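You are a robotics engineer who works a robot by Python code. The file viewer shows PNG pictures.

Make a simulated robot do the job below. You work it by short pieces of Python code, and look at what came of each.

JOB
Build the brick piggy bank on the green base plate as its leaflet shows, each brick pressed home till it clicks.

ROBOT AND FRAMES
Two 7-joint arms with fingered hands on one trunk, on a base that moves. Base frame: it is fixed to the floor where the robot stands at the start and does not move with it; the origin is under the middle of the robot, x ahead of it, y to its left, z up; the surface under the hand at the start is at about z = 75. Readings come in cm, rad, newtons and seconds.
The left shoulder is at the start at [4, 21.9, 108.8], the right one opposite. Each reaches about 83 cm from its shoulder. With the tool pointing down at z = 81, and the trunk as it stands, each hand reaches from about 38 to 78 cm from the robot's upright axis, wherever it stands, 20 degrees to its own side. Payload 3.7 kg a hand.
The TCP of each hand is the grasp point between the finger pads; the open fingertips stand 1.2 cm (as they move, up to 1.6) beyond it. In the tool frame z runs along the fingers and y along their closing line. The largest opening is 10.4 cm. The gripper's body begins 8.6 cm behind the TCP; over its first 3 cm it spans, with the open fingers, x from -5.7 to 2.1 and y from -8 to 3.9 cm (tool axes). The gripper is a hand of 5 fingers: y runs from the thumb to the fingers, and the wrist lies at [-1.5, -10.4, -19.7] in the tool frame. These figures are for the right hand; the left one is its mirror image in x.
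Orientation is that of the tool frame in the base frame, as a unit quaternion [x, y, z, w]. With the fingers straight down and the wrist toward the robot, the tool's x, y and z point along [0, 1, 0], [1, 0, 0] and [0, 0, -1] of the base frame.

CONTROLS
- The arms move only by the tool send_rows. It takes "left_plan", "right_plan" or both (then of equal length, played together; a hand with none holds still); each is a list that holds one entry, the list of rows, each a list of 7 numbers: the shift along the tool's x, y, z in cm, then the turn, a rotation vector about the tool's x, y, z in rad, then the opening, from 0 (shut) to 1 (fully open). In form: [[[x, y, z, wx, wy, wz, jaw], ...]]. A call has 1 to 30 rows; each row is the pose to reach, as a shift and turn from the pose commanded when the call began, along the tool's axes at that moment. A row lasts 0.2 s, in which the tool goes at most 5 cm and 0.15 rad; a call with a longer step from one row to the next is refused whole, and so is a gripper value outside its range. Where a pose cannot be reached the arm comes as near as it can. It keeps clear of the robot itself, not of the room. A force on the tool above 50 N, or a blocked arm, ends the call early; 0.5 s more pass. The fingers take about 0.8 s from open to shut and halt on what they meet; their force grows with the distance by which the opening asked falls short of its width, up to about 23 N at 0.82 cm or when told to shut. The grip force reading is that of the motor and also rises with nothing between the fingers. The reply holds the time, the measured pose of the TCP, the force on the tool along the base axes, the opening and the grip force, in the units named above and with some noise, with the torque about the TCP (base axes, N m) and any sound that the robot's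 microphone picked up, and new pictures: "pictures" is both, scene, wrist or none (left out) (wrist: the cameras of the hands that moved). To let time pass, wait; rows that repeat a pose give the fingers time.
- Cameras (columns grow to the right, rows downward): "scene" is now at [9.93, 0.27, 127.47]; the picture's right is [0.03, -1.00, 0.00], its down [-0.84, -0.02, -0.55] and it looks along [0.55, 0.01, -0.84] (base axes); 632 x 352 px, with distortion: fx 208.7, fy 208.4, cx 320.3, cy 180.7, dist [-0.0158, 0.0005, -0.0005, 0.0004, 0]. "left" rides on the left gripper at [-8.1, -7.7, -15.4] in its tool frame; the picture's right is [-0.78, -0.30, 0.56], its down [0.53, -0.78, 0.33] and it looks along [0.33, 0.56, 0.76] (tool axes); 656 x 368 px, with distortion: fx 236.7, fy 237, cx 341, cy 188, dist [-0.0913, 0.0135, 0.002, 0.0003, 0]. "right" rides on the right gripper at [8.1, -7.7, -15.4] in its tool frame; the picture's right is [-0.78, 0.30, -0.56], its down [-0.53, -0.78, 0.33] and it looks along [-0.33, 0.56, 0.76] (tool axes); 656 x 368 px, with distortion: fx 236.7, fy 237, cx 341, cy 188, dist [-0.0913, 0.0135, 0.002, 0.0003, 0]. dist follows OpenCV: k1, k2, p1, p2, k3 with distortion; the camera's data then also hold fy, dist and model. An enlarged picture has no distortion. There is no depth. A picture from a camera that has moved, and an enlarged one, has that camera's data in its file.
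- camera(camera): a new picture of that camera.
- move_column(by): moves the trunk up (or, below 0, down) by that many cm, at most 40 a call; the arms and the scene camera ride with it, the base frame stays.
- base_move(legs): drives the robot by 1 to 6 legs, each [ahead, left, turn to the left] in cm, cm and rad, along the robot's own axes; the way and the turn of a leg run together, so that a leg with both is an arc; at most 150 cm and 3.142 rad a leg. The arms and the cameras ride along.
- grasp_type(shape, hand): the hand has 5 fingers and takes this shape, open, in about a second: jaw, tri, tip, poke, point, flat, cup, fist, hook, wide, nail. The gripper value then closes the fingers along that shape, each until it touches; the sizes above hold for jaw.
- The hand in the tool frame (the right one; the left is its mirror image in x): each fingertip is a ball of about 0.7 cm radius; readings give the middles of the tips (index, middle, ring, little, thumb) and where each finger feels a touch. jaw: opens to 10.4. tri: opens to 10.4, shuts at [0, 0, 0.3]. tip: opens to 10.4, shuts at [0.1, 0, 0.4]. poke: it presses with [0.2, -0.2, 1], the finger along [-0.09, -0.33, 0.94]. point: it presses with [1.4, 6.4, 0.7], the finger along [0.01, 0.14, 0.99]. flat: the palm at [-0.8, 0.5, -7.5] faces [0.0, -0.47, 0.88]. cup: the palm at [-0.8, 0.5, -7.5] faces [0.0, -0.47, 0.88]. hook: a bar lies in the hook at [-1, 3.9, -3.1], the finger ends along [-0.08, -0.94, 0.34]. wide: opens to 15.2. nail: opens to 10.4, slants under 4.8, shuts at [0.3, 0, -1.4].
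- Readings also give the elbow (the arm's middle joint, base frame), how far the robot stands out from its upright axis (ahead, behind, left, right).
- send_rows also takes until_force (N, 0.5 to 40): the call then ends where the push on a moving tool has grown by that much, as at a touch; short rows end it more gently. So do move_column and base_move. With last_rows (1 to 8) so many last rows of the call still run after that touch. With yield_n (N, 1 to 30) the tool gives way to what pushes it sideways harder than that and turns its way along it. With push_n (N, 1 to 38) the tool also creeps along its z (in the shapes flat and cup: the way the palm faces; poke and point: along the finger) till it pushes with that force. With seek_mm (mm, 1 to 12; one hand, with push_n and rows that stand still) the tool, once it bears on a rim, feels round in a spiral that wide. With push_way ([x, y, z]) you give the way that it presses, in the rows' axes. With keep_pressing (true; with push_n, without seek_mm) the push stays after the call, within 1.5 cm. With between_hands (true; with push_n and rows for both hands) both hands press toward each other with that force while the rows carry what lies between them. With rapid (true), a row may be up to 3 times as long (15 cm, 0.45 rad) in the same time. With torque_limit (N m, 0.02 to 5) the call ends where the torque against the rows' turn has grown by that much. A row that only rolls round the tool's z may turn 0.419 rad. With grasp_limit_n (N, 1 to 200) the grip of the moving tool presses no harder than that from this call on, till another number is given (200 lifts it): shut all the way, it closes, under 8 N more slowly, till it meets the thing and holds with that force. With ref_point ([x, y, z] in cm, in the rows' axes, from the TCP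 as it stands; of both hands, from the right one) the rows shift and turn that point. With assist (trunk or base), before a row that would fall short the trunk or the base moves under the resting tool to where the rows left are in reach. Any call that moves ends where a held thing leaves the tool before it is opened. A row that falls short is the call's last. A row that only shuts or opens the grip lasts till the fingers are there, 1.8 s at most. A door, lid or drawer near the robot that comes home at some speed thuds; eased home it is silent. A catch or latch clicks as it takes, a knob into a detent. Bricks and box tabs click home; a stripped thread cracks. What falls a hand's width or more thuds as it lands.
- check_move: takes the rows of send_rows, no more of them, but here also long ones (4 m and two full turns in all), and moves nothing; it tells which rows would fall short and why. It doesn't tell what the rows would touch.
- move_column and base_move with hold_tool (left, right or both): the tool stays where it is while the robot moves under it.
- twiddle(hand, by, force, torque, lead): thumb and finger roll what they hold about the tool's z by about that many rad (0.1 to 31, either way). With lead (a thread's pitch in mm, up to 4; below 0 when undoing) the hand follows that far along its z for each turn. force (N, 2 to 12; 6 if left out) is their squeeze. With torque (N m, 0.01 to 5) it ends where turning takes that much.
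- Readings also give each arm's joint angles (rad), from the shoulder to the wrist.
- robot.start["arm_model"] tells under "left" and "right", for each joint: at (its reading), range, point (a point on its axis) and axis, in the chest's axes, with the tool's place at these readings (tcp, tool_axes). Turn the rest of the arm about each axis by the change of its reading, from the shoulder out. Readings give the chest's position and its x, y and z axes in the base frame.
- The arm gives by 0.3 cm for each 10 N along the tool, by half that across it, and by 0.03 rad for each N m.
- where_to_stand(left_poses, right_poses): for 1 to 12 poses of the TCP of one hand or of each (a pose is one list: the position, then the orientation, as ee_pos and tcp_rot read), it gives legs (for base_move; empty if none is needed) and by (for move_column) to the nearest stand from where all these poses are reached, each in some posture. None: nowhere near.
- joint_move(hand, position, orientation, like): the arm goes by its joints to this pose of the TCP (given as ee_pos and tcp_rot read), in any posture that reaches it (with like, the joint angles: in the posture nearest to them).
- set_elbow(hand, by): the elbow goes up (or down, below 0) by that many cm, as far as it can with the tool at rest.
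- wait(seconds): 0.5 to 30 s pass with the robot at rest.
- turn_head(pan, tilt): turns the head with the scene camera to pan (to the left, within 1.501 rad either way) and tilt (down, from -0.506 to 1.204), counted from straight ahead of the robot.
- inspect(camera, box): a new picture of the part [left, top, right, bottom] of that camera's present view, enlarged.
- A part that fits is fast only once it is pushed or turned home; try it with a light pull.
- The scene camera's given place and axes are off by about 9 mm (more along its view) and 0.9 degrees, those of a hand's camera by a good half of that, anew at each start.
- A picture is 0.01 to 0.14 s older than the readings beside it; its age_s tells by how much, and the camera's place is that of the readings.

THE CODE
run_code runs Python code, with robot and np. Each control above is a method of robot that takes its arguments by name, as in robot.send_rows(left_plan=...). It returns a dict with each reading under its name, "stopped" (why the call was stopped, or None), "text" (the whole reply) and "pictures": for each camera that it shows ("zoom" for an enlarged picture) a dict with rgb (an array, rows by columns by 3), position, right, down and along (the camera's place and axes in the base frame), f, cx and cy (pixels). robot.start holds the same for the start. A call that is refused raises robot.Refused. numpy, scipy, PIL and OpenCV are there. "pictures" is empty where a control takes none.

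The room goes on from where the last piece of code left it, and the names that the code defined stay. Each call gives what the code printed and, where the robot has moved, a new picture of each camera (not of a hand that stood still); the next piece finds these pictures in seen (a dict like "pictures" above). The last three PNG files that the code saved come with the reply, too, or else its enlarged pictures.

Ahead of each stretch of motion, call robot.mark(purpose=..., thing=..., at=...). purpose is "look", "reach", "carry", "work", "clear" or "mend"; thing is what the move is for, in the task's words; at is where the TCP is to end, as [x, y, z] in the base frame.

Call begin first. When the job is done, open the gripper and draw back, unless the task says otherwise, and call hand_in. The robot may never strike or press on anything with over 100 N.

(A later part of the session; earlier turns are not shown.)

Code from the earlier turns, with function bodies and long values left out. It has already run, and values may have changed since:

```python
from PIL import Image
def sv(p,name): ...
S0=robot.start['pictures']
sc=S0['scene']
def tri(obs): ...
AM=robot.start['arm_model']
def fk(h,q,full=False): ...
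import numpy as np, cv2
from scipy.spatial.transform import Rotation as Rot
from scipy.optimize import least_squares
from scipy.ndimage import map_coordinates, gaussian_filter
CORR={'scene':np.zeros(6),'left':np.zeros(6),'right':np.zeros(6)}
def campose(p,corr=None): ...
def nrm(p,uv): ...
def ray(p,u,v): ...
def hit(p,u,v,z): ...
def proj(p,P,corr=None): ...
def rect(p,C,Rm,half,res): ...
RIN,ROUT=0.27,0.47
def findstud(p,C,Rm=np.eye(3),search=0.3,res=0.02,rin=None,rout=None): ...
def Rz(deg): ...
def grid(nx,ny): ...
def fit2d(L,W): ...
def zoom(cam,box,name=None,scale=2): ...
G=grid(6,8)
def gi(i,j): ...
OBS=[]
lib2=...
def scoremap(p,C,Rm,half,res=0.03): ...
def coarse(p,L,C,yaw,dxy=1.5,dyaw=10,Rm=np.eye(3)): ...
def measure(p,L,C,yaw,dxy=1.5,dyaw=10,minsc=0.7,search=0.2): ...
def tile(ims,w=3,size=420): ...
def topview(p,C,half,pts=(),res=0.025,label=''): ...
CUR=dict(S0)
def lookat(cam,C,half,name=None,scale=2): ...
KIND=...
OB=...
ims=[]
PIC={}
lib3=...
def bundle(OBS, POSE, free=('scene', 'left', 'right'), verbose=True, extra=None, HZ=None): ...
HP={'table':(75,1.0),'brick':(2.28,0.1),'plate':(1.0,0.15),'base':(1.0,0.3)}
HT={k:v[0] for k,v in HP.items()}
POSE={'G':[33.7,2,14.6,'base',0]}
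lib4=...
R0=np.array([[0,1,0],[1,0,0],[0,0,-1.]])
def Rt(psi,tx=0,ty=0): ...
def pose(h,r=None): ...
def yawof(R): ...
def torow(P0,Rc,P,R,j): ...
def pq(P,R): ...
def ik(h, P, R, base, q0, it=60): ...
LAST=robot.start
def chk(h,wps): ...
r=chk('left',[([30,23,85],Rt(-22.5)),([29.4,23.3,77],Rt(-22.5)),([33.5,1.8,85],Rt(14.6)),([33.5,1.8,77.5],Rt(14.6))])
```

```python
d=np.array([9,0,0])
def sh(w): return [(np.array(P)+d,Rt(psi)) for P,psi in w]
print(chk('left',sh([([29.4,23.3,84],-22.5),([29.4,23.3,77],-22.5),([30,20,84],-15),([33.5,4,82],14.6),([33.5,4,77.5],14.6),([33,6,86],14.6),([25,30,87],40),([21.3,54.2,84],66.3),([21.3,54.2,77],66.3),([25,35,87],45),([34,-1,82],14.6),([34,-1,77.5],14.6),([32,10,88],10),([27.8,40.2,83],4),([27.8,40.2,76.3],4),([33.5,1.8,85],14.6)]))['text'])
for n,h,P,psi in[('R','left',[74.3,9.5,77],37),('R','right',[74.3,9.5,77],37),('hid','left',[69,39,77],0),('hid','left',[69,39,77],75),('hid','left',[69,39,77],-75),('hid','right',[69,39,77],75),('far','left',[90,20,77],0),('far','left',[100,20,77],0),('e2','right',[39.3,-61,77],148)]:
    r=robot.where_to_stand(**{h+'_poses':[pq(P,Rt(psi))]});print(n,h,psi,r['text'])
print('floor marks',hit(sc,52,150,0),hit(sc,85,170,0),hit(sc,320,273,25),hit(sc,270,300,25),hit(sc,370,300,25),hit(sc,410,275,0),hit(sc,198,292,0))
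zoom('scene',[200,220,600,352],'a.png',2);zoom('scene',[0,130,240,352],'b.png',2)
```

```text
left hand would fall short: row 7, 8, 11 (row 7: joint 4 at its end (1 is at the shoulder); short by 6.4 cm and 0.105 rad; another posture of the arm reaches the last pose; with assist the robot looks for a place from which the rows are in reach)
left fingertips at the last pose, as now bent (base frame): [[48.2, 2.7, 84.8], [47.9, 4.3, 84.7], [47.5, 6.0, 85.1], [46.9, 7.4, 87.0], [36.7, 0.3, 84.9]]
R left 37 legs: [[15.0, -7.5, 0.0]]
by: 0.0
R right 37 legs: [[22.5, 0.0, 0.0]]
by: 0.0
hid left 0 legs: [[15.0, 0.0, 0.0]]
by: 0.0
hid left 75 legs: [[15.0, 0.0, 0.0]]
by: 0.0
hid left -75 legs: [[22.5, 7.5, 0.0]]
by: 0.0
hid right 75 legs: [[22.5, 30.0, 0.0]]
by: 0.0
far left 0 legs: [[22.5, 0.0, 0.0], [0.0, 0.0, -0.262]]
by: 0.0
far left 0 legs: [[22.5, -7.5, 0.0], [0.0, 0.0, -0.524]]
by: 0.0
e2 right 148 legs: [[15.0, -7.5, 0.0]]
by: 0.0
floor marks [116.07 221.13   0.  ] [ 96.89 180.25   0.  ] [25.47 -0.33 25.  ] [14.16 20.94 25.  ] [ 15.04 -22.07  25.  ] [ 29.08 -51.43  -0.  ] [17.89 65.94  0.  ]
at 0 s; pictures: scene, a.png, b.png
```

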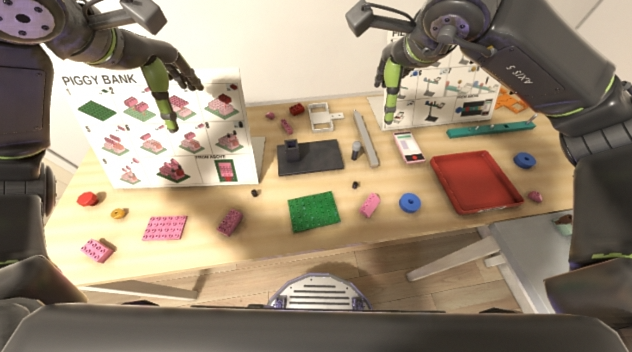

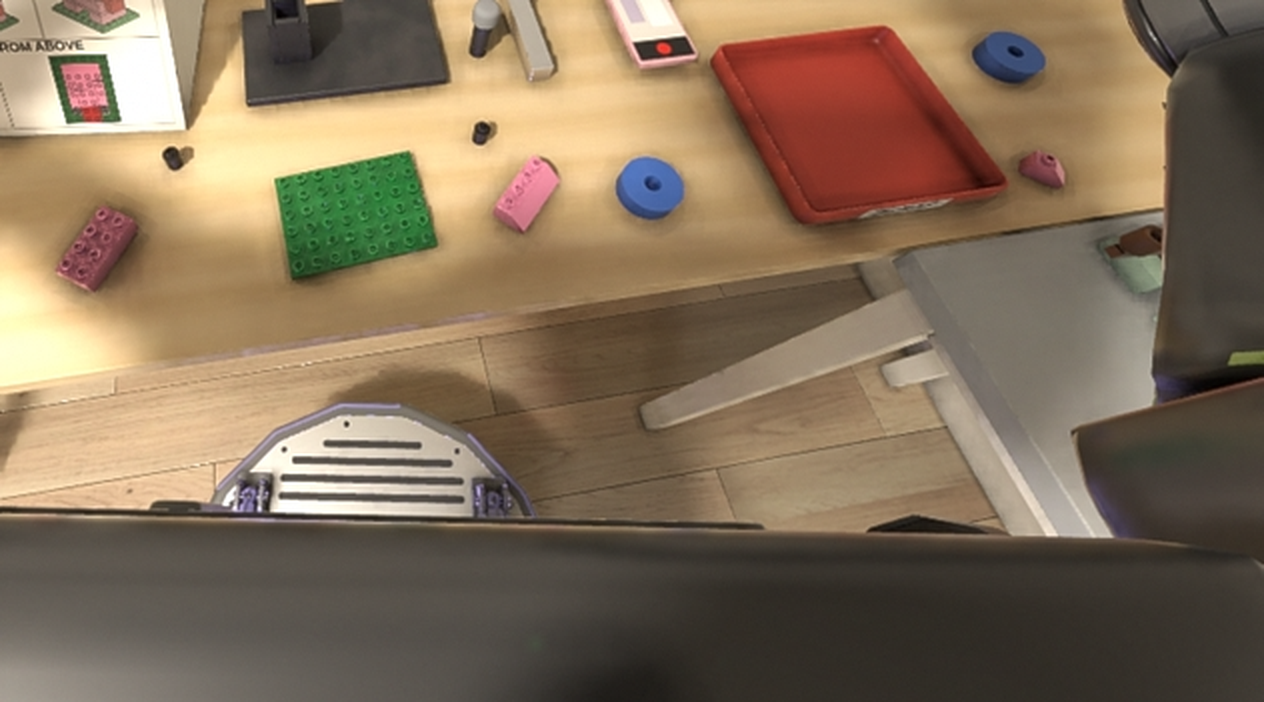

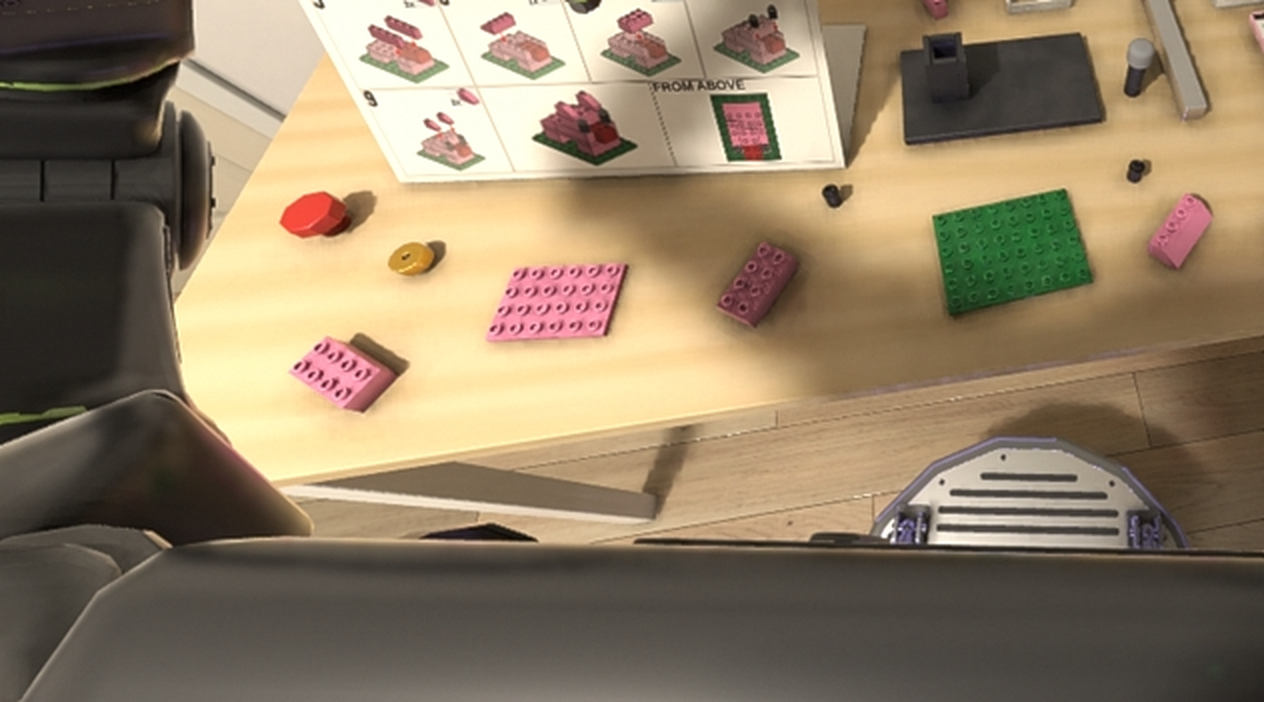

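```python
lib5=r'''
from scipy.interpolate import CubicSpline, PchipInterpolator
from scipy.spatial.transform import Slerp
CMD={};JAW={'left':1.0,'right':1.0};SHOT={'scene':0,'left':0,'right':0}
def took(r,resync=()):
    global LAST
    LAST=r
    for h in resync: CMD.pop(h,None)
    for k in SHOT: SHOT[k]+=1
    return r
def cmd(h): return CMD[h] if h in CMD else pose(h)
def brief(h,r=None):
    r=r or LAST;P,R=pose(h,r)
    ex={k:v for k,v in r.items() if k not in robot.start and v is not None}
    print('t %.1f'%r['clock'],h,P,'yaw %.1f'%yawof(R),'z-axis',R[:,2].round(3),'F',r[h+'_ft_force'],'T',r[h+'_ft_torque'],'w',r[h+'_width'],'grip',r[h+'_grip_force'],'stop',r['stopped'],ex)
def refresh(*cams):
    for c in cams:
        p=robot.camera(camera=c)['pictures'][c];p['cam']=c;CUR[c]=p
def path(P0,R0_,j0,wps,v=4.0,w=0.125,acc=1.6,n=None,rnd=3.0):
    # wps: (P,R,jaw); corners are rounded; returns poses per row
    Ps=[np.array(P0)]+[np.array(a[0],float) for a in wps];Rs=[R0_]+[a[1] for a in wps];js=[j0]+[a[2] for a in wps]
    d=[max(np.linalg.norm(Ps[i+1]-Ps[i])/v,Rot.from_matrix(Rs[i].T@Rs[i+1]).magnitude()/w,1e-3) for i in range(len(wps))]
    s=np.r_[0,np.cumsum(d)];N=400;ss=np.linspace(0,s[-1],N)
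    P=np.stack([np.interp(ss,s,[p[k] for p in Ps]) for k in range(3)],1);Q=Slerp(s,Rot.from_matrix(Rs))(ss).as_quat();J=np.interp(ss,s,js)
    for i in range(1,N):
        if Q[i]@Q[i-1]<0:Q[i]*=-1
    sig=min(rnd/v/2,s[-1]/10)/(s[-1]/N)
    def sm(X):
        Y=np.r_[2*X[0]-X[:0:-1],X,2*X[-1]-X[-2::-1]];return gaussian_filter(Y,(sig,0))[N-1:2*N-1]
    if len(wps)>1: P=sm(P);Q=sm(Q)
    T=s[-1];m=n or int(np.ceil(T+acc));m=max(m,2)
    a=min(max(m-T,1e-3),m/2);vv=T/(m-a);t=np.arange(1,m+1.)
    u=np.where(t<a,vv*t*t/(2*a),np.where(t>m-a,T-vv*(m-t)**2/(2*a),vv*(t-a/2)))
    out=[]
    for x in u:
        q=np.array([np.interp(x,ss,Q[:,k]) for k in range(4)])
        out.append((np.array([np.interp(x,ss,P[:,k]) for k in range(3)]),Rot.from_quat(q).as_matrix(),float(np.clip(np.interp(x,ss,J),0,1))))
    out[-1]=(Ps[-1],Rs[-1],js[-1]);return out
def play(plans,check=True,dry=False,**kw):
    n=max(len(p) for p in plans.values());plans={h:p+[p[-1]]*(n-len(p)) for h,p in plans.items()}
    for k in range(0,n,30):
        a={h+'_plan':[[torow(*cmd(h),*x) for x in p[k:k+30]]] for h,p in plans.items()}
        if check or dry:
            c=robot.check_move(**a)
            if 'fall short' in c['text']: print('NOT SENT:',c['text']);return None
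            if dry: print('ok',n,'rows');return True
        r=took(robot.send_rows(**a,**kw))
        for h,p in plans.items():
            x=p[min(k+29,n-1)];JAW[h]=x[2];CMD[h]=(x[0],x[1])
            if r['stopped'] or 'push_n' in kw or 'yield_n' in kw: CMD.pop(h)
        if r['stopped']: break
    for h in plans: brief(h)
    return r
def go(h,wps,v=4.0,w=0.125,acc=1.6,rnd=3.0,**kw): return play({h:path(*cmd(h),JAW[h],wps,v,w,acc,rnd=rnd)},**kw)
def go2(wl,wr,v=4.0,w=0.125,**kw):
    n=max(len(path(*cmd(h),JAW[h],x,v,w)) for h,x in(('left',wl),('right',wr)))
    return play({h:path(*cmd(h),JAW[h],x,v,w,n=n) for h,x in(('left',wl),('right',wr))},**kw)
def tips(h,r=None):
    P,R=pose(h,r);return np.array((r or LAST)[h+'_fingertips'])@R.T+P
def objC(n): x,y,th,k,dz=POSE[n];return np.array([x,y,HT['table']+HT[k]+dz])
def observe(cam,n,L=None,dxy=0.8,dyaw=4,add=True,minsc=0.9,quiet=False,mask=None):
    L=LOC[n] if L is None else L;C=objC(n);W=L@Rz(POSE[n][2]).T+C;Cc=W.mean(0)
    p=lookat(cam,Cc,np.abs(W-Cc).max()+1.2+dxy/2)
    if p is None: print(cam,n,'not in view');return None
    m=measure(p,L,C,POSE[n][2],dxy,dyaw if len(L)>1 else 0,minsc=minsc)
    if m is None: print(cam,n,'not found');return None
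    if len(m['L'])>3 and m['err'].max()>0.09:
        k=m['err']<max(0.09,2*np.median(m['err']))
        for a in('L','uv','W','sc'): m[a]=m[a][k]
        m['t'],m['yaw'],m['scale'],m['err']=fit2d(m['L'],m['W'])
    if not quiet: print(cam,n,len(m['L']),'at',m['t'],'d',m['t']-C[:2],'yaw %.1f (%.1f) scale %.3f err %.3f sc %.2f'%(m['yaw'],m['yaw']-POSE[n][2],m['scale'],m['err'].mean(),m['sc'].mean()))
    m['view']=topview(p,Cc,np.abs(W-Cc).max()+2,m['W'],label=n+' '+cam)
    m.update(obj=n,shot=cam+str(SHOT[cam]))
    if add: OBS.append(m)
    return m
def show(ms,name='m.png',w=4,size=330):
    ms=[m for m in ms if m]
    if ms: Image.fromarray(tile([m['view'] for m in ms],min(w,len(ms)),size)).save(name)
'''
open('vis.py','a').write(lib5);exec(lib5)
LOC={n:KIND[v[0]][0] for n,v in OB.items()};LOC['G']=G
robot.mark(purpose='reach',thing='first pink 2x4 brick',at=[29.4,23.3,76.8])
r=took(robot.grasp_type(shape='tri',hand='left'));print(r['left_fingertips'],r['left_width'])
r=took(robot.base_move(legs=[[-12,0,0]]),('left','right'));print(r['text'])
refresh('scene','left','right')
ms=[observe(c,n,add=False) for c,n in[('scene','G'),('scene','B'),('scene','A'),('scene','P'),('scene','R'),('scene','S'),('left','G'),('left','B'),('left','P'),('right','G'),('right','S'),('right','b1')]]
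show(ms)
```

```text
[[-0.84, 5.83, 0.38], [0.92, 5.91, 0.35], [2.53, -0.78, -5.0], [3.53, -0.88, -5.63], [-0.07, -5.88, 0.25]] 10.22
clock: 2.6
left_ee_pos: [30.06, 25.46, 102.6]
left_tcp_rot: [0.707, 0.707, 0.0, 0.001]
left_ft_force: [0.0, 0.1, -0.4]
left_ft_torque: [-0.02, -0.02, 0.0]
left_width: 10.22
left_grip_force: 0.0
left_shape: tri
left_fingertips: [[-0.84, 5.83, 0.38], [0.92, 5.91, 0.35], [2.53, -0.64, -5.5], [3.57, -0.85, -6.23], [0.02, -6.06, 0.2]]
left_joint angles: [1.129, 0.894, -0.452, 2.211, 1.143, -2.011, 0.859]
left_elbow: [11.5, 46.32, 101.67]
right_ee_pos: [35.36, -12.63, 100.3]
right_tcp_rot: [0.708, 0.707, -0.001, 0.0]
right_ft_force: [0.9, 0.4, 0.0]
right_ft_torque: [0.01, 0.01, -0.01]
right_width: 10.35
right_grip_force: 0.1
right_shape: jaw
right_fingertips: [[0.58, 5.89, 0.35], [-1.12, 5.99, 0.37], [-2.84, 5.93, -0.04], [-4.3, 5.72, -1.87], [-0.04, -5.88, 0.22]]
right_joint angles: [1.491, 0.658, -1.073, 2.032, -2.077, 1.808, -1.972]
right_elbow: [18.25, -39.51, 107.67]
trunk travel left (down, up): [-32.5, 14.6]
robot x, y, heading: [-11.78, -0.04, 0.004]
stands out: [55.0, 38.7, 54.0, 47.2]
chest position: [-12.02, 0.09, 108.75]
chest axes: [[1.0, 0.0, -0.0004], [0.0, 1.0, -0.0005], [0.0004, 0.0005, 1.0]]
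head pan, tilt: [0.026, 0.991]
scene G 48 at [33.52  1.82] d [-0.01  0.03] yaw 14.6 (0.0) scale 1.001 err 0.004 sc 1.33
scene B 8 at [29.42 23.29] d [-0.01  0.04] yaw -22.5 (-0.0) scale 0.999 err 0.003 sc 1.25
scene A 8 at [21.24 54.19] d [-0.03  0.01] yaw 66.4 (0.0) scale 1.001 err 0.003 sc 1.22
scene P 24 at [27.76 40.24] d [-0.01  0.03] yaw 3.9 (0.0) scale 1.000 err 0.003 sc 1.32
scene R 6 at [74.34  9.56] d [0.02 0.03] yaw 37.0 (-0.0) scale 1.000 err 0.002 sc 1.26
scene S 4 at [ 35.79 -12.98] d [-0.01  0.04] yaw -36.6 (0.0) scale 1.001 err 0.002 sc 1.23
left G 48 at [33.69  1.98] d [0.16 0.18] yaw 14.6 (0.0) scale 1.000 err 0.006 sc 1.35
left B 8 at [29.56 23.43] d [0.13 0.18] yaw -22.5 (0.0) scale 1.003 err 0.006 sc 1.29
left P 8 at [27.89 40.46] d [0.13 0.25] yaw 3.9 (0.0) scale 1.004 err 0.014 sc 1.34
right G 48 at [33.47  1.84] d [-0.07  0.04] yaw 14.6 (0.0) scale 0.998 err 0.010 sc 1.38
right S 4 at [ 35.72 -12.97] d [-0.07  0.04] yaw -36.6 (0.1) scale 0.998 err 0.003 sc 1.29
right b1 4 at [64.96 12.4 ] d [-0.12  0.02] yaw -58.8 (-0.1) scale 0.999 err 0.002 sc 1.40
at 3 s; pictures: scene, right, left, m.png
```

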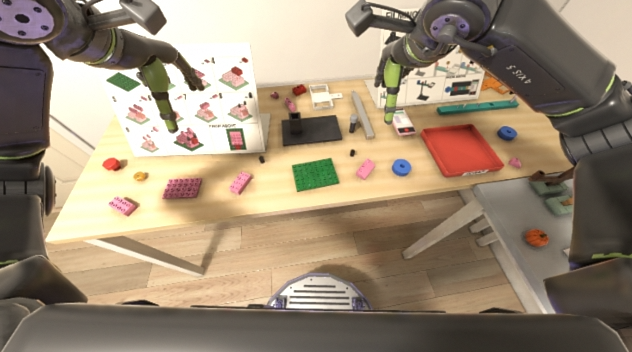

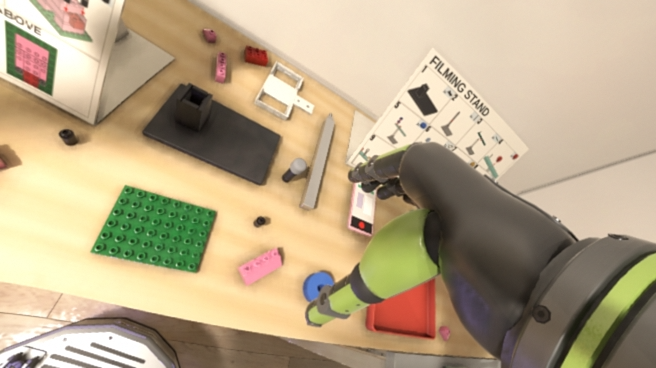

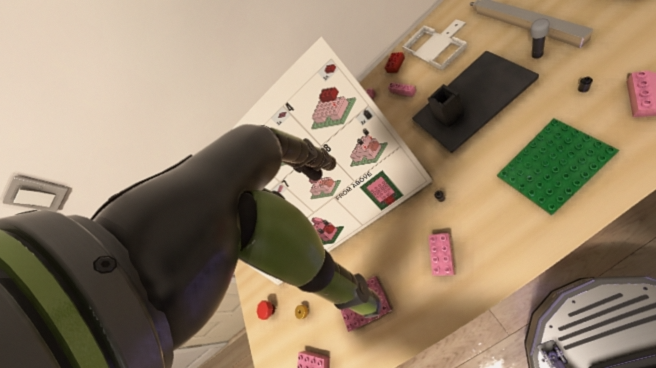

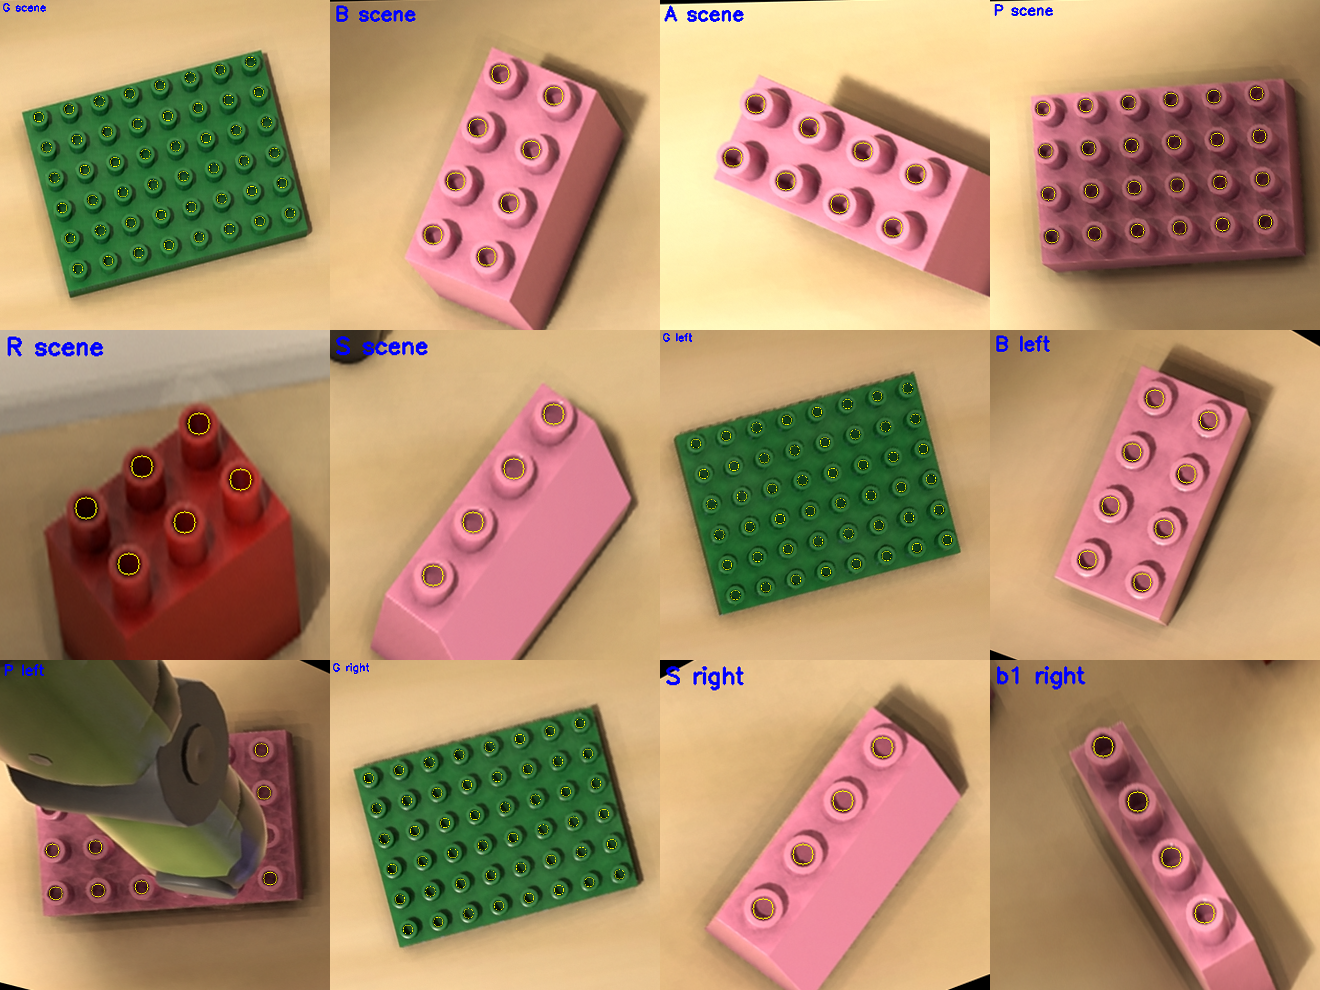

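```python
for i in range(4):
    r=robot.camera(camera='left');p=r['pictures']['left'];print(list(r.keys())[:6],np.round(p['position'],3),np.round(p['along'],4).tolist(),p['age_s'])
print(r['text'])
zoom('scene',[150,60,255,118],'a.png',2)
sc=CUR['scene']
print('leaflet TR',tri([(sc,249.5,42.5),(CUR['left'],322,37),(S0['left'],350,80),(S0['scene'],241.7,72)]))
zoom('scene',[470,60,632,200],'b.png',2)
```

```text
['stopped', 'text', 'taken', 'pictures'] [ 22.25  17.5  118.  ] [0.5555, 0.3348, -0.7611] 0.027
['stopped', 'text', 'taken', 'pictures'] [ 22.25  17.5  118.  ] [0.5555, 0.3348, -0.7611] 0.027
['stopped', 'text', 'taken', 'pictures'] [ 22.25  17.5  118.  ] [0.5555, 0.3348, -0.7611] 0.027
['stopped', 'text', 'taken', 'pictures'] [ 22.25  17.5  118.  ] [0.5555, 0.3348, -0.7611] 0.027
taken
leaflet TR (array([ 57.06,  19.11, 101.35]), [array([1. , 1.3]), array([2.1, 1.1]), array([0.5, 0.7]), array([-2. , -3.2])])
at 3 s; pictures: a.png, b.png
```

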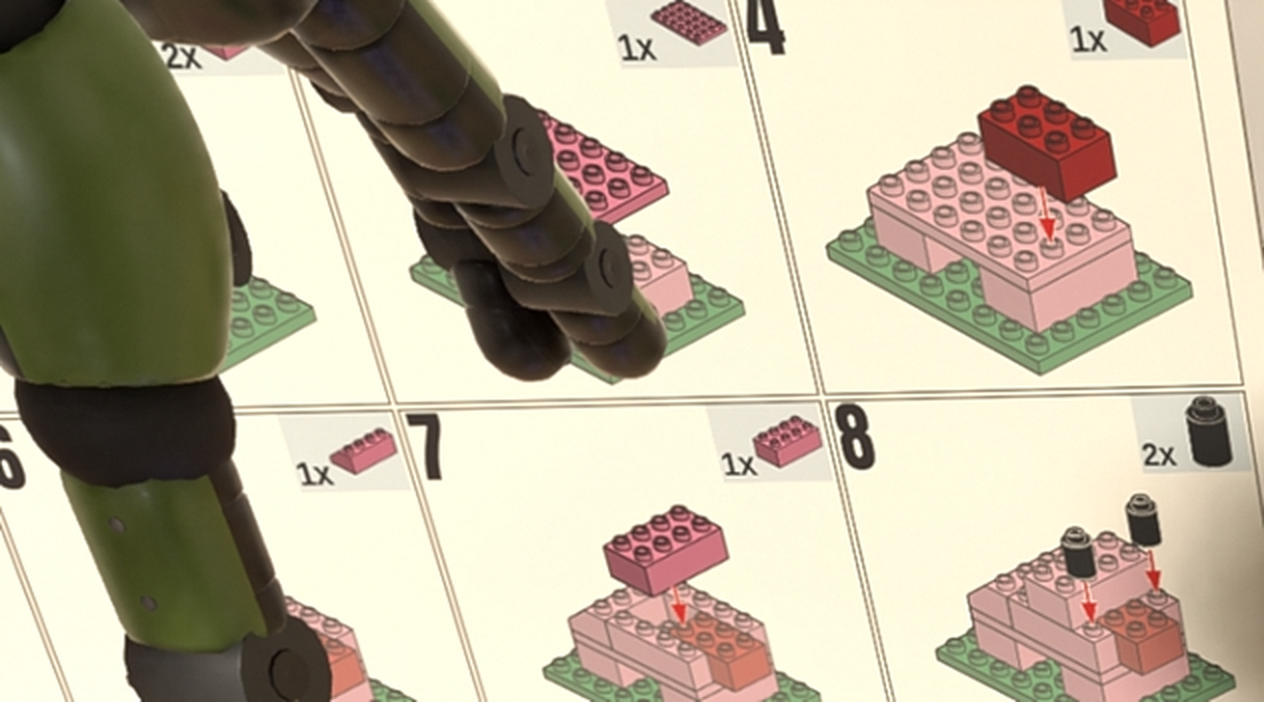

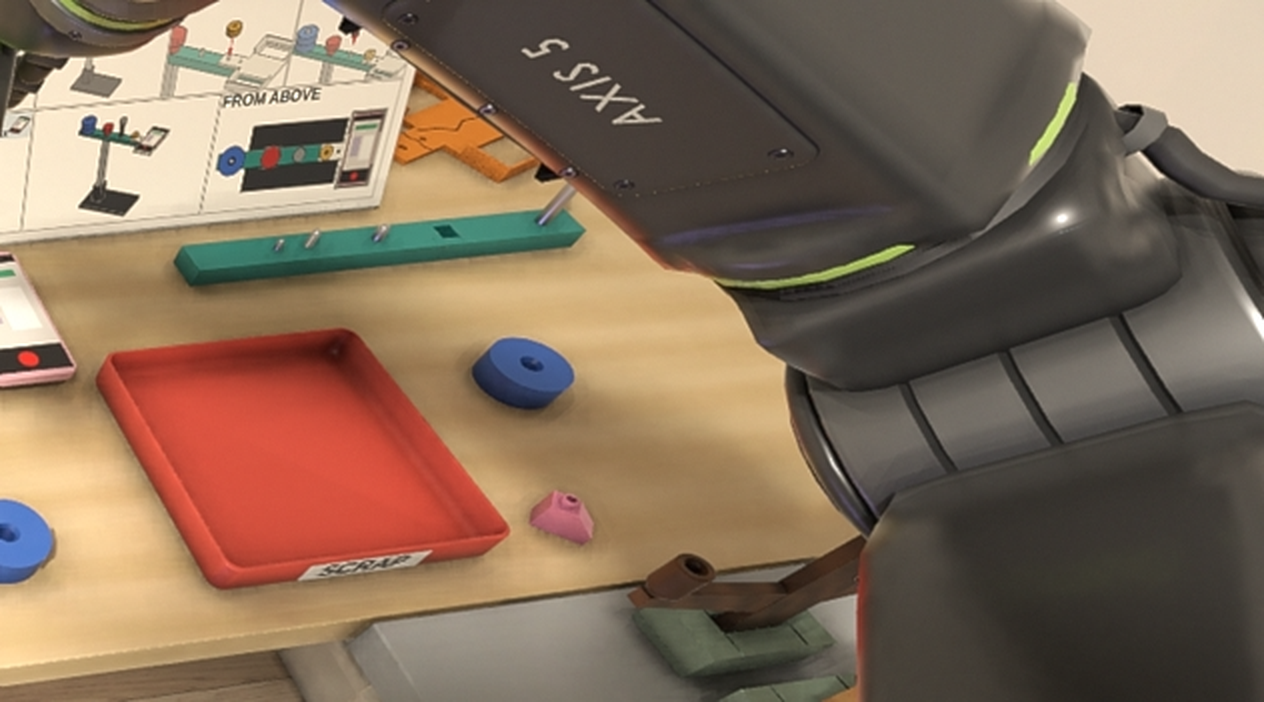

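```python
lib3=lib3.replace("np.array([0.03]*3+[0.001]*3)","np.array([[0.02]*3+[0.0004]*3 if s.startswith('scene') else [0.06]*3+[0.002]*3 for s in shots])");exec(lib3.split("HP={'table'")[0])
OBS+= [m for m in ms if m]
bundle(OBS,POSE)
b=objC('B')
r=go('left',[([b[0],b[1],81.5],Rt(POSE['B'][2]),0.84)])
print(r['left_fingertips']);refresh('scene','left')
ms=[observe('left',n) for n in('B','G','P','k1')];show(ms)
bundle(OBS,POSE)
```

```text
scene [ 0.5  -0.29 -0.26] [-0.63  0.48  0.3 ] sd [0.22 0.21 0.21] [0.03 0.07 0.1 ]
left [-0.06  0.34  0.37] [-0.22  0.43  0.24] sd [0.2  0.22 0.22] [0.11 0.11 0.12]
right [ 0.25  0.04 -0.07] [ 0.54 -0.02  0.32] sd [0.22 0.21 0.21] [0.11 0.11 0.12]
{'table': (np.float64(75.41), np.float64(0.22)), 'brick': (np.float64(2.28), np.float64(0.08)), 'plate': (np.float64(1.0), np.float64(0.08)), 'base': (np.float64(1.0), np.float64(0.08))}
A 21.38 54.22 66.2 (0.24); B 29.47 23.28 -22.7 (0.22); G 33.53 1.81 14.5 (0.21); P 27.86 40.24 3.8 (0.23); R 74.34 9.45 36.9 (0.23); S 35.76 -13.01 -36.8 (0.22); b1 65.10 12.32 -58.9 (0.23); e1 70.68 18.54 0.0 (0.23); e2 39.14 -60.91 -0.0 (0.26); k1 38.21 18.57 0.0 (0.22); k2 41.52 -9.96 0.0 (0.22)
rms 0.23 worst [(0.5, 'e1', 'left0'), (0.6, 'k2', 'right0'), (0.7, 'k2', 'scene0')]
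shot max 0.024 0.0028
t 5.1 left [29.37 23.46 81.62] yaw -22.6 z-axis [-0. -0. -1.] F [0.6, -0.2, -0.4] T [0.02, 0.01, 0.02] w 9.09 grip 0.0 stop None {"left joints allow a turn about the tool's z of": [3.665, -2.094]}
[[-0.8, 5.11, 0.36], [0.88, 5.1, 0.31], [2.53, -0.64, -5.5], [3.76, -0.81, -6.19], [0.03, -5.14, 0.37]]
left B 8 at [29.46 23.18] d [-0.01 -0.1 ] yaw -22.7 (-0.1) scale 1.005 err 0.011 sc 1.26
left G 48 at [33.53  1.65] d [-0.01 -0.17] yaw 14.4 (-0.0) scale 1.004 err 0.016 sc 1.27
left P 9 at [27.84 40.19] d [-0.02 -0.05] yaw 3.7 (-0.1) scale 1.004 err 0.009 sc 1.27
left k1 1 at [38.22 18.46] d [ 0.02 -0.11] yaw 0.0 (0.0) scale 1.000 err 0.000 sc 1.01
scene [ 0.47 -0.16 -0.36] [-0.64  0.47  0.28] sd [0.16 0.17 0.19] [0.03 0.07 0.1 ]
left [-0.05  0.51  0.3 ] [-0.24  0.44  0.22] sd [0.17 0.17 0.19] [0.09 0.09 0.11]
right [ 0.17  0.14 -0.17] [ 0.55 -0.03  0.3 ] sd [0.18 0.16 0.19] [0.11 0.1  0.12]
{'table': (np.float64(75.42), np.float64(0.22)), 'brick': (np.float64(2.29), np.float64(0.08)), 'plate': (np.float64(1.0), np.float64(0.08)), 'base': (np.float64(1.01), np.float64(0.08))}
A 21.18 54.25 66.3 (0.16); B 29.30 23.32 -22.7 (0.15); G 33.36 1.85 14.5 (0.16); P 27.67 40.28 3.8 (0.15); R 74.16 9.51 36.9 (0.18); S 35.59 -12.96 -36.7 (0.17); b1 64.92 12.38 -58.9 (0.17); e1 70.50 18.60 0.0 (0.18); e2 39.00 -60.86 -0.0 (0.23); k1 38.03 18.62 0.0 (0.16); k2 41.35 -9.91 0.0 (0.16)
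rms 0.22 worst [(0.5, 'e1', 'left0'), (0.6, 'k2', 'right0'), (0.7, 'k2', 'scene0')]
shot max 0.036 0.0026
at 5 s; pictures: scene, left, m.png
```

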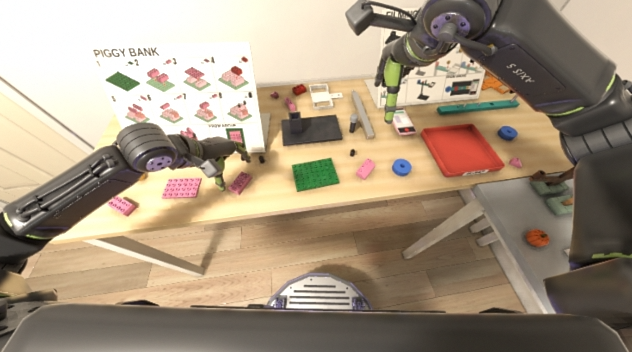

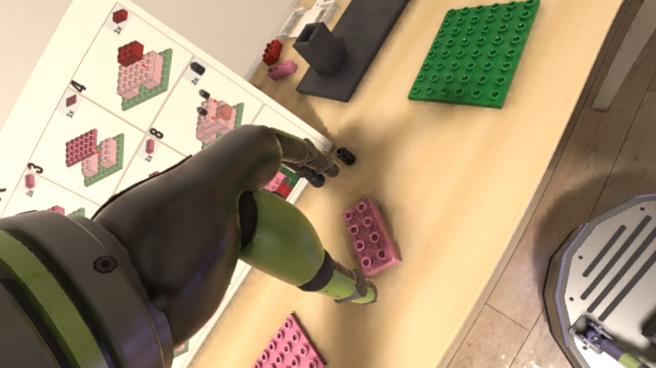

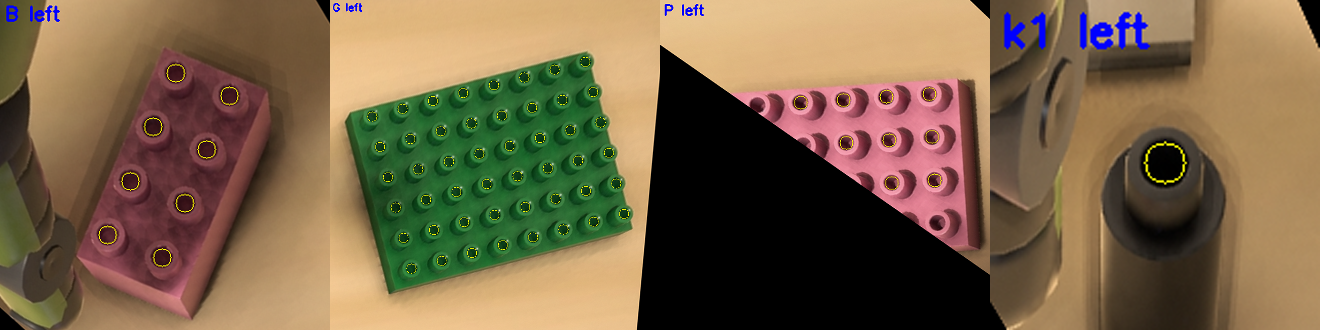

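```python
lib6=r'''
def boxlines(C,Rm,nx,ny,h,sh=0.36,gap=0.01):
    a,b=nx*.8-gap,ny*.8-gap;V=np.array([[x,y,z] for z in(-sh,-sh-h) for x,y in((-a,-b),(a,-b),(a,b),(-a,b))])@Rm.T+C
    return [(V[i],V[j]) for i,j in[(0,1),(1,2),(2,3),(3,0),(4,5),(5,6),(6,7),(7,4),(0,4),(1,5),(2,6),(3,7)]]
def overlay(p,lines=(),balls=(),rings=(),name='o.png',s=2,rb=0.7):
    im=cv2.resize(p['rgb'],None,fx=s,fy=s,interpolation=cv2.INTER_CUBIC);f=lambda q:tuple(np.round(((np.array(q)+.5)*s-.5)*8).astype(int).clip(-99999,99999).tolist())
    for a,b in lines:
        u=proj(p,[a,b]);cv2.line(im,f(u[0]),f(u[1]),(0,255,255),1,cv2.LINE_AA,3)
    R,t=campose(p)
    for c in balls:
        d=(c-t)/np.linalg.norm(c-t);e1=np.cross(d,[0,0,1]);e1/=np.linalg.norm(e1);e2=np.cross(d,e1)
        for q in proj(p,[c+rb*(np.cos(a)*e1+np.sin(a)*e2) for a in np.linspace(0,6.283,37)]): cv2.circle(im,f(q),8,(255,255,0),-1,cv2.LINE_AA,3)
    for c in rings:
        for q in proj(p,[c+RIN*np.array([np.cos(a),np.sin(a),0]) for a in np.linspace(0,6.283,13)]): cv2.circle(im,f(q),8,(0,255,0),-1,cv2.LINE_AA,3)
    if name: Image.fromarray(im).save(name)
    return im
'''
open('vis.py','a').write(lib6);exec(lib6)
p=zoom('left',[290,150,430,310]);overlay(p,boxlines(objC('B'),Rz(POSE['B'][2]),4,2,1.92),tips('left')[[0,1,4]],name='a.png')
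p=zoom('left',[400,0,560,115]);overlay(p,boxlines(objC('G'),Rz(POSE['G'][2]),6,8,0.64),name='b.png')
p=lookat('scene',[29,23.3,80],7);overlay(p,boxlines(objC('B'),Rz(POSE['B'][2]),4,2,1.92),tips('left')[[0,1,4]],name='c.png')
```

```text
at 5 s; pictures: a.png, b.png, c.png
```

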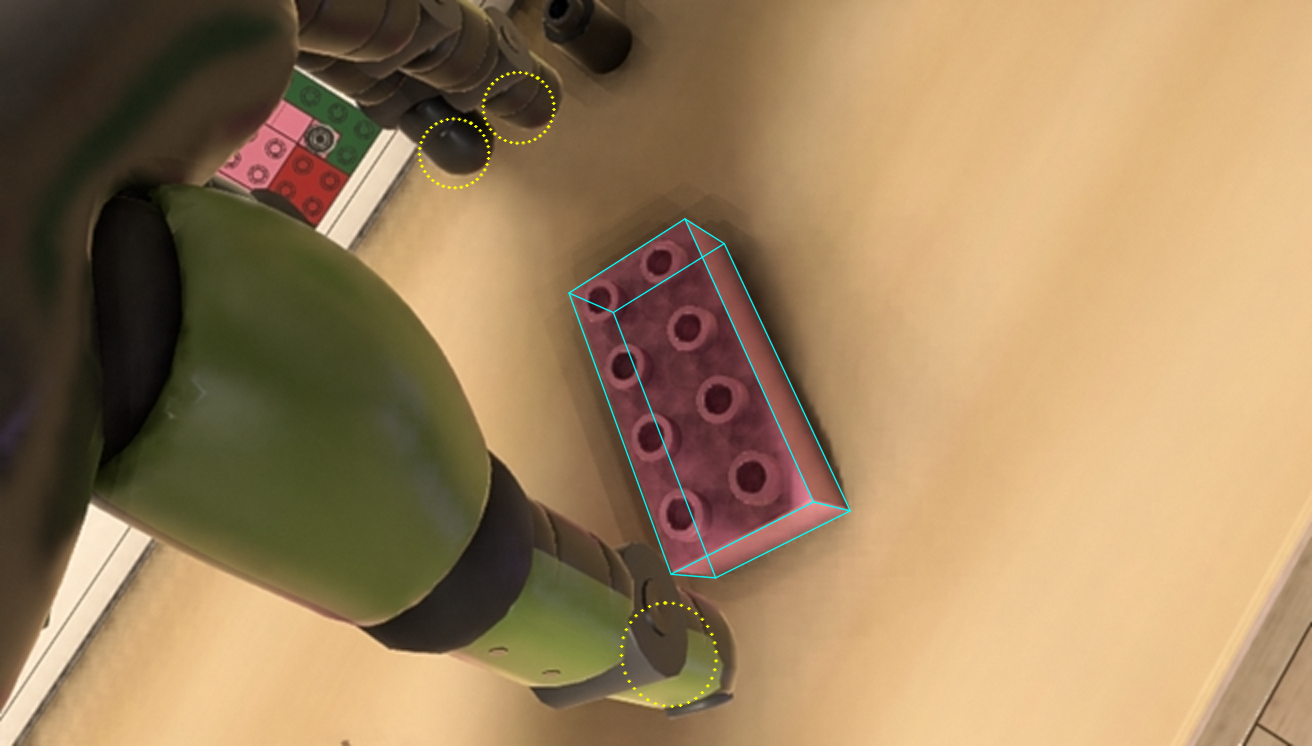

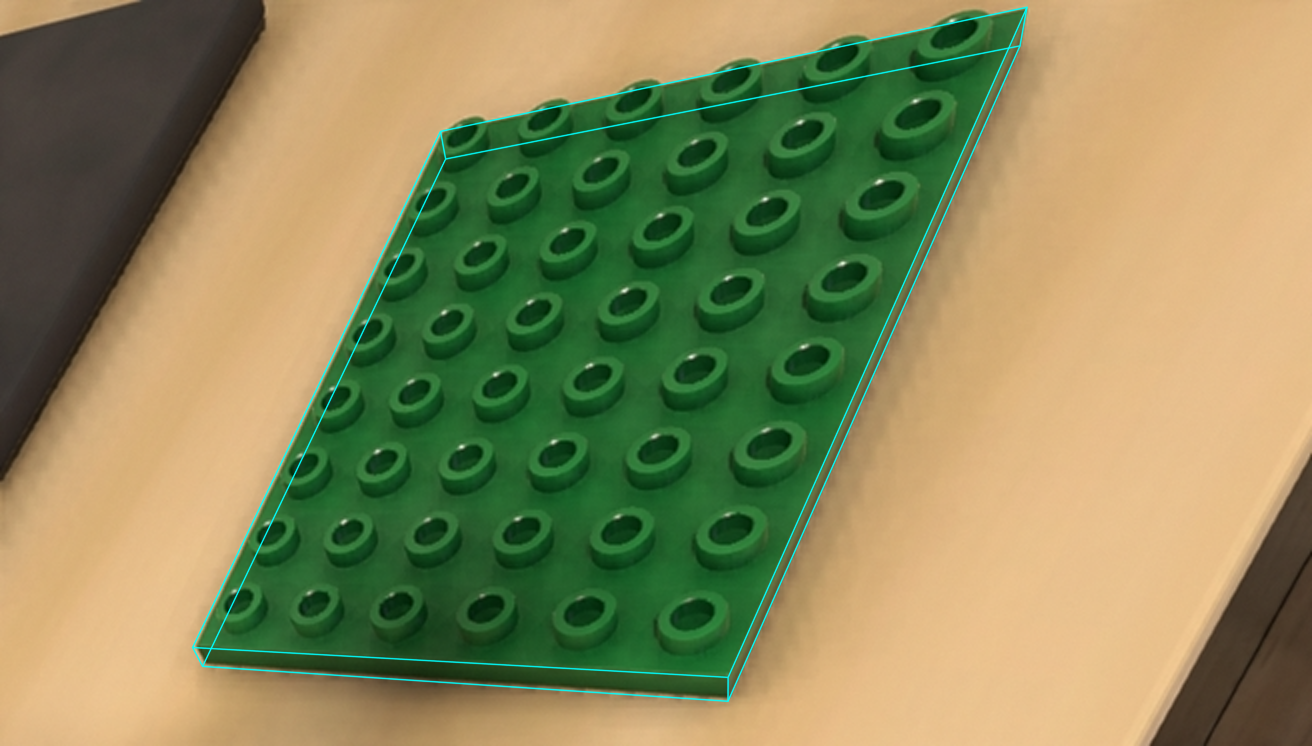

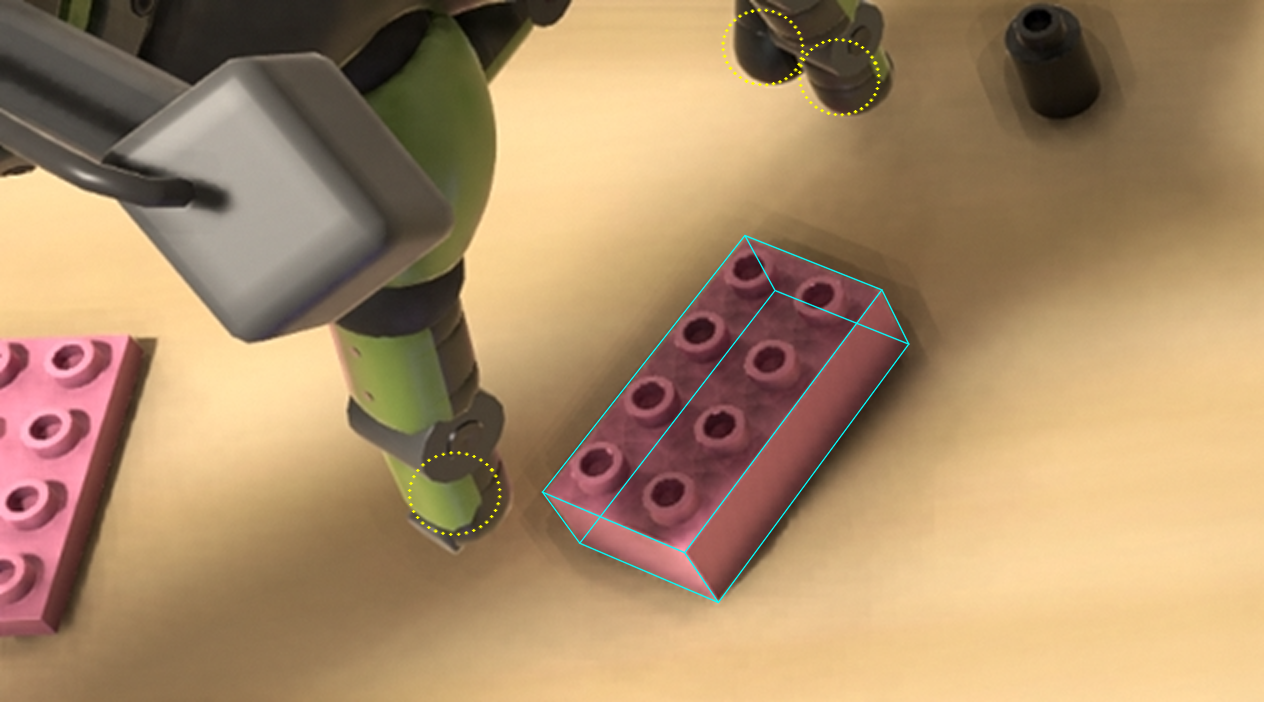

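```python
b=objC('B');Rg=Rt(POSE['B'][2]);Pg=np.array([b[0],b[1],HT['table']+1.75])
pl=path(*cmd('left'),JAW['left'],[(Pg,Rg,0.78)],v=2.0)
r=play({'left':pl+[(Pg,Rg,0.0)]})
print(r['text']);refresh('scene','left')
m=observe('left','B',add=False)
p=zoom('left',[290,150,430,310]);overlay(p,boxlines(objC('B'),Rz(POSE['B'][2]),4,2,1.92),tips('left')[[0,1,4]],name='a.png')
```

```text
t 7.5 left [29.08 23.54 77.2 ] yaw -22.6 z-axis [-0. -0. -1.] F [-0.1, -0.7, 0.5] T [0.01, -0.05, 0.01] w 5.68 grip 22.8 stop None {'left_touch': [[-0.92, 3.12, 0.34], [0.86, 3.16, 0.33], None, None, [-0.11, -3.35, 0.29]], "left joints allow a turn about the tool's z of": [3.665, -1.047]}
clock: 7.5
left_ee_pos: [29.08, 23.54, 77.2]
left_tcp_rot: [0.832, 0.555, -0.002, -0.001]
left_ft_force: [-0.1, -0.7, 0.5]
left_ft_torque: [0.01, -0.05, 0.01]
left_width: 5.68
left_grip_force: 22.8
left_shape: tri
left_fingertips: [[-0.9, 3.6, 0.41], [0.93, 3.51, 0.36], [2.55, -0.65, -5.86], [3.65, -0.83, -6.38], [0.01, -3.6, 0.35]]
left_touch: [[-0.92, 3.12, 0.34], [0.86, 3.16, 0.33], -, -, [-0.11, -3.35, 0.29]]
left_joint angles: [0.419, 1.11, -0.672, 2.21, 0.803, -1.093, 0.532]
left_elbow: [-0.31, 50.17, 95.35]
right_ee_pos: [35.46, -12.74, 100.23]
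right_tcp_rot: [0.708, 0.707, -0.001, 0.0]
right_ft_force: [-0.6, 0.0, 0.9]
right_ft_torque: [-0.02, -0.05, 0.04]
right_width: 10.35
right_grip_force: 0.1
right_shape: jaw
right_fingertips: [[0.58, 5.89, 0.35], [-1.12, 5.99, 0.37], [-2.84, 5.93, -0.04], [-4.3, 5.72, -1.87], [-0.04, -5.88, 0.22]]
right_joint angles: [1.492, 0.656, -1.072, 2.028, -2.073, 1.808, -1.976]
right_elbow: [18.25, -39.51, 107.67]
left joints allow a turn about the tool's z of: [3.665, -1.047]
trunk travel left (down, up): [-32.5, 14.6]
robot x, y, heading: [-11.77, -0.04, 0.004]
stands out: [55.1, 38.7, 57.5, 47.2]
chest position: [-11.9, 0.11, 108.55]
chest axes: [[1.0, 0.0, -0.0013], [0.0, 1.0, -0.0007], [0.0013, 0.0007, 1.0]]
head pan, tilt: [0.026, 0.991]
left B 7 at [29.17 23.28] d [-0.12 -0.03] yaw -21.8 (0.8) scale 1.002 err 0.007 sc 1.18
at 7 s; pictures: scene, left, a.png
```

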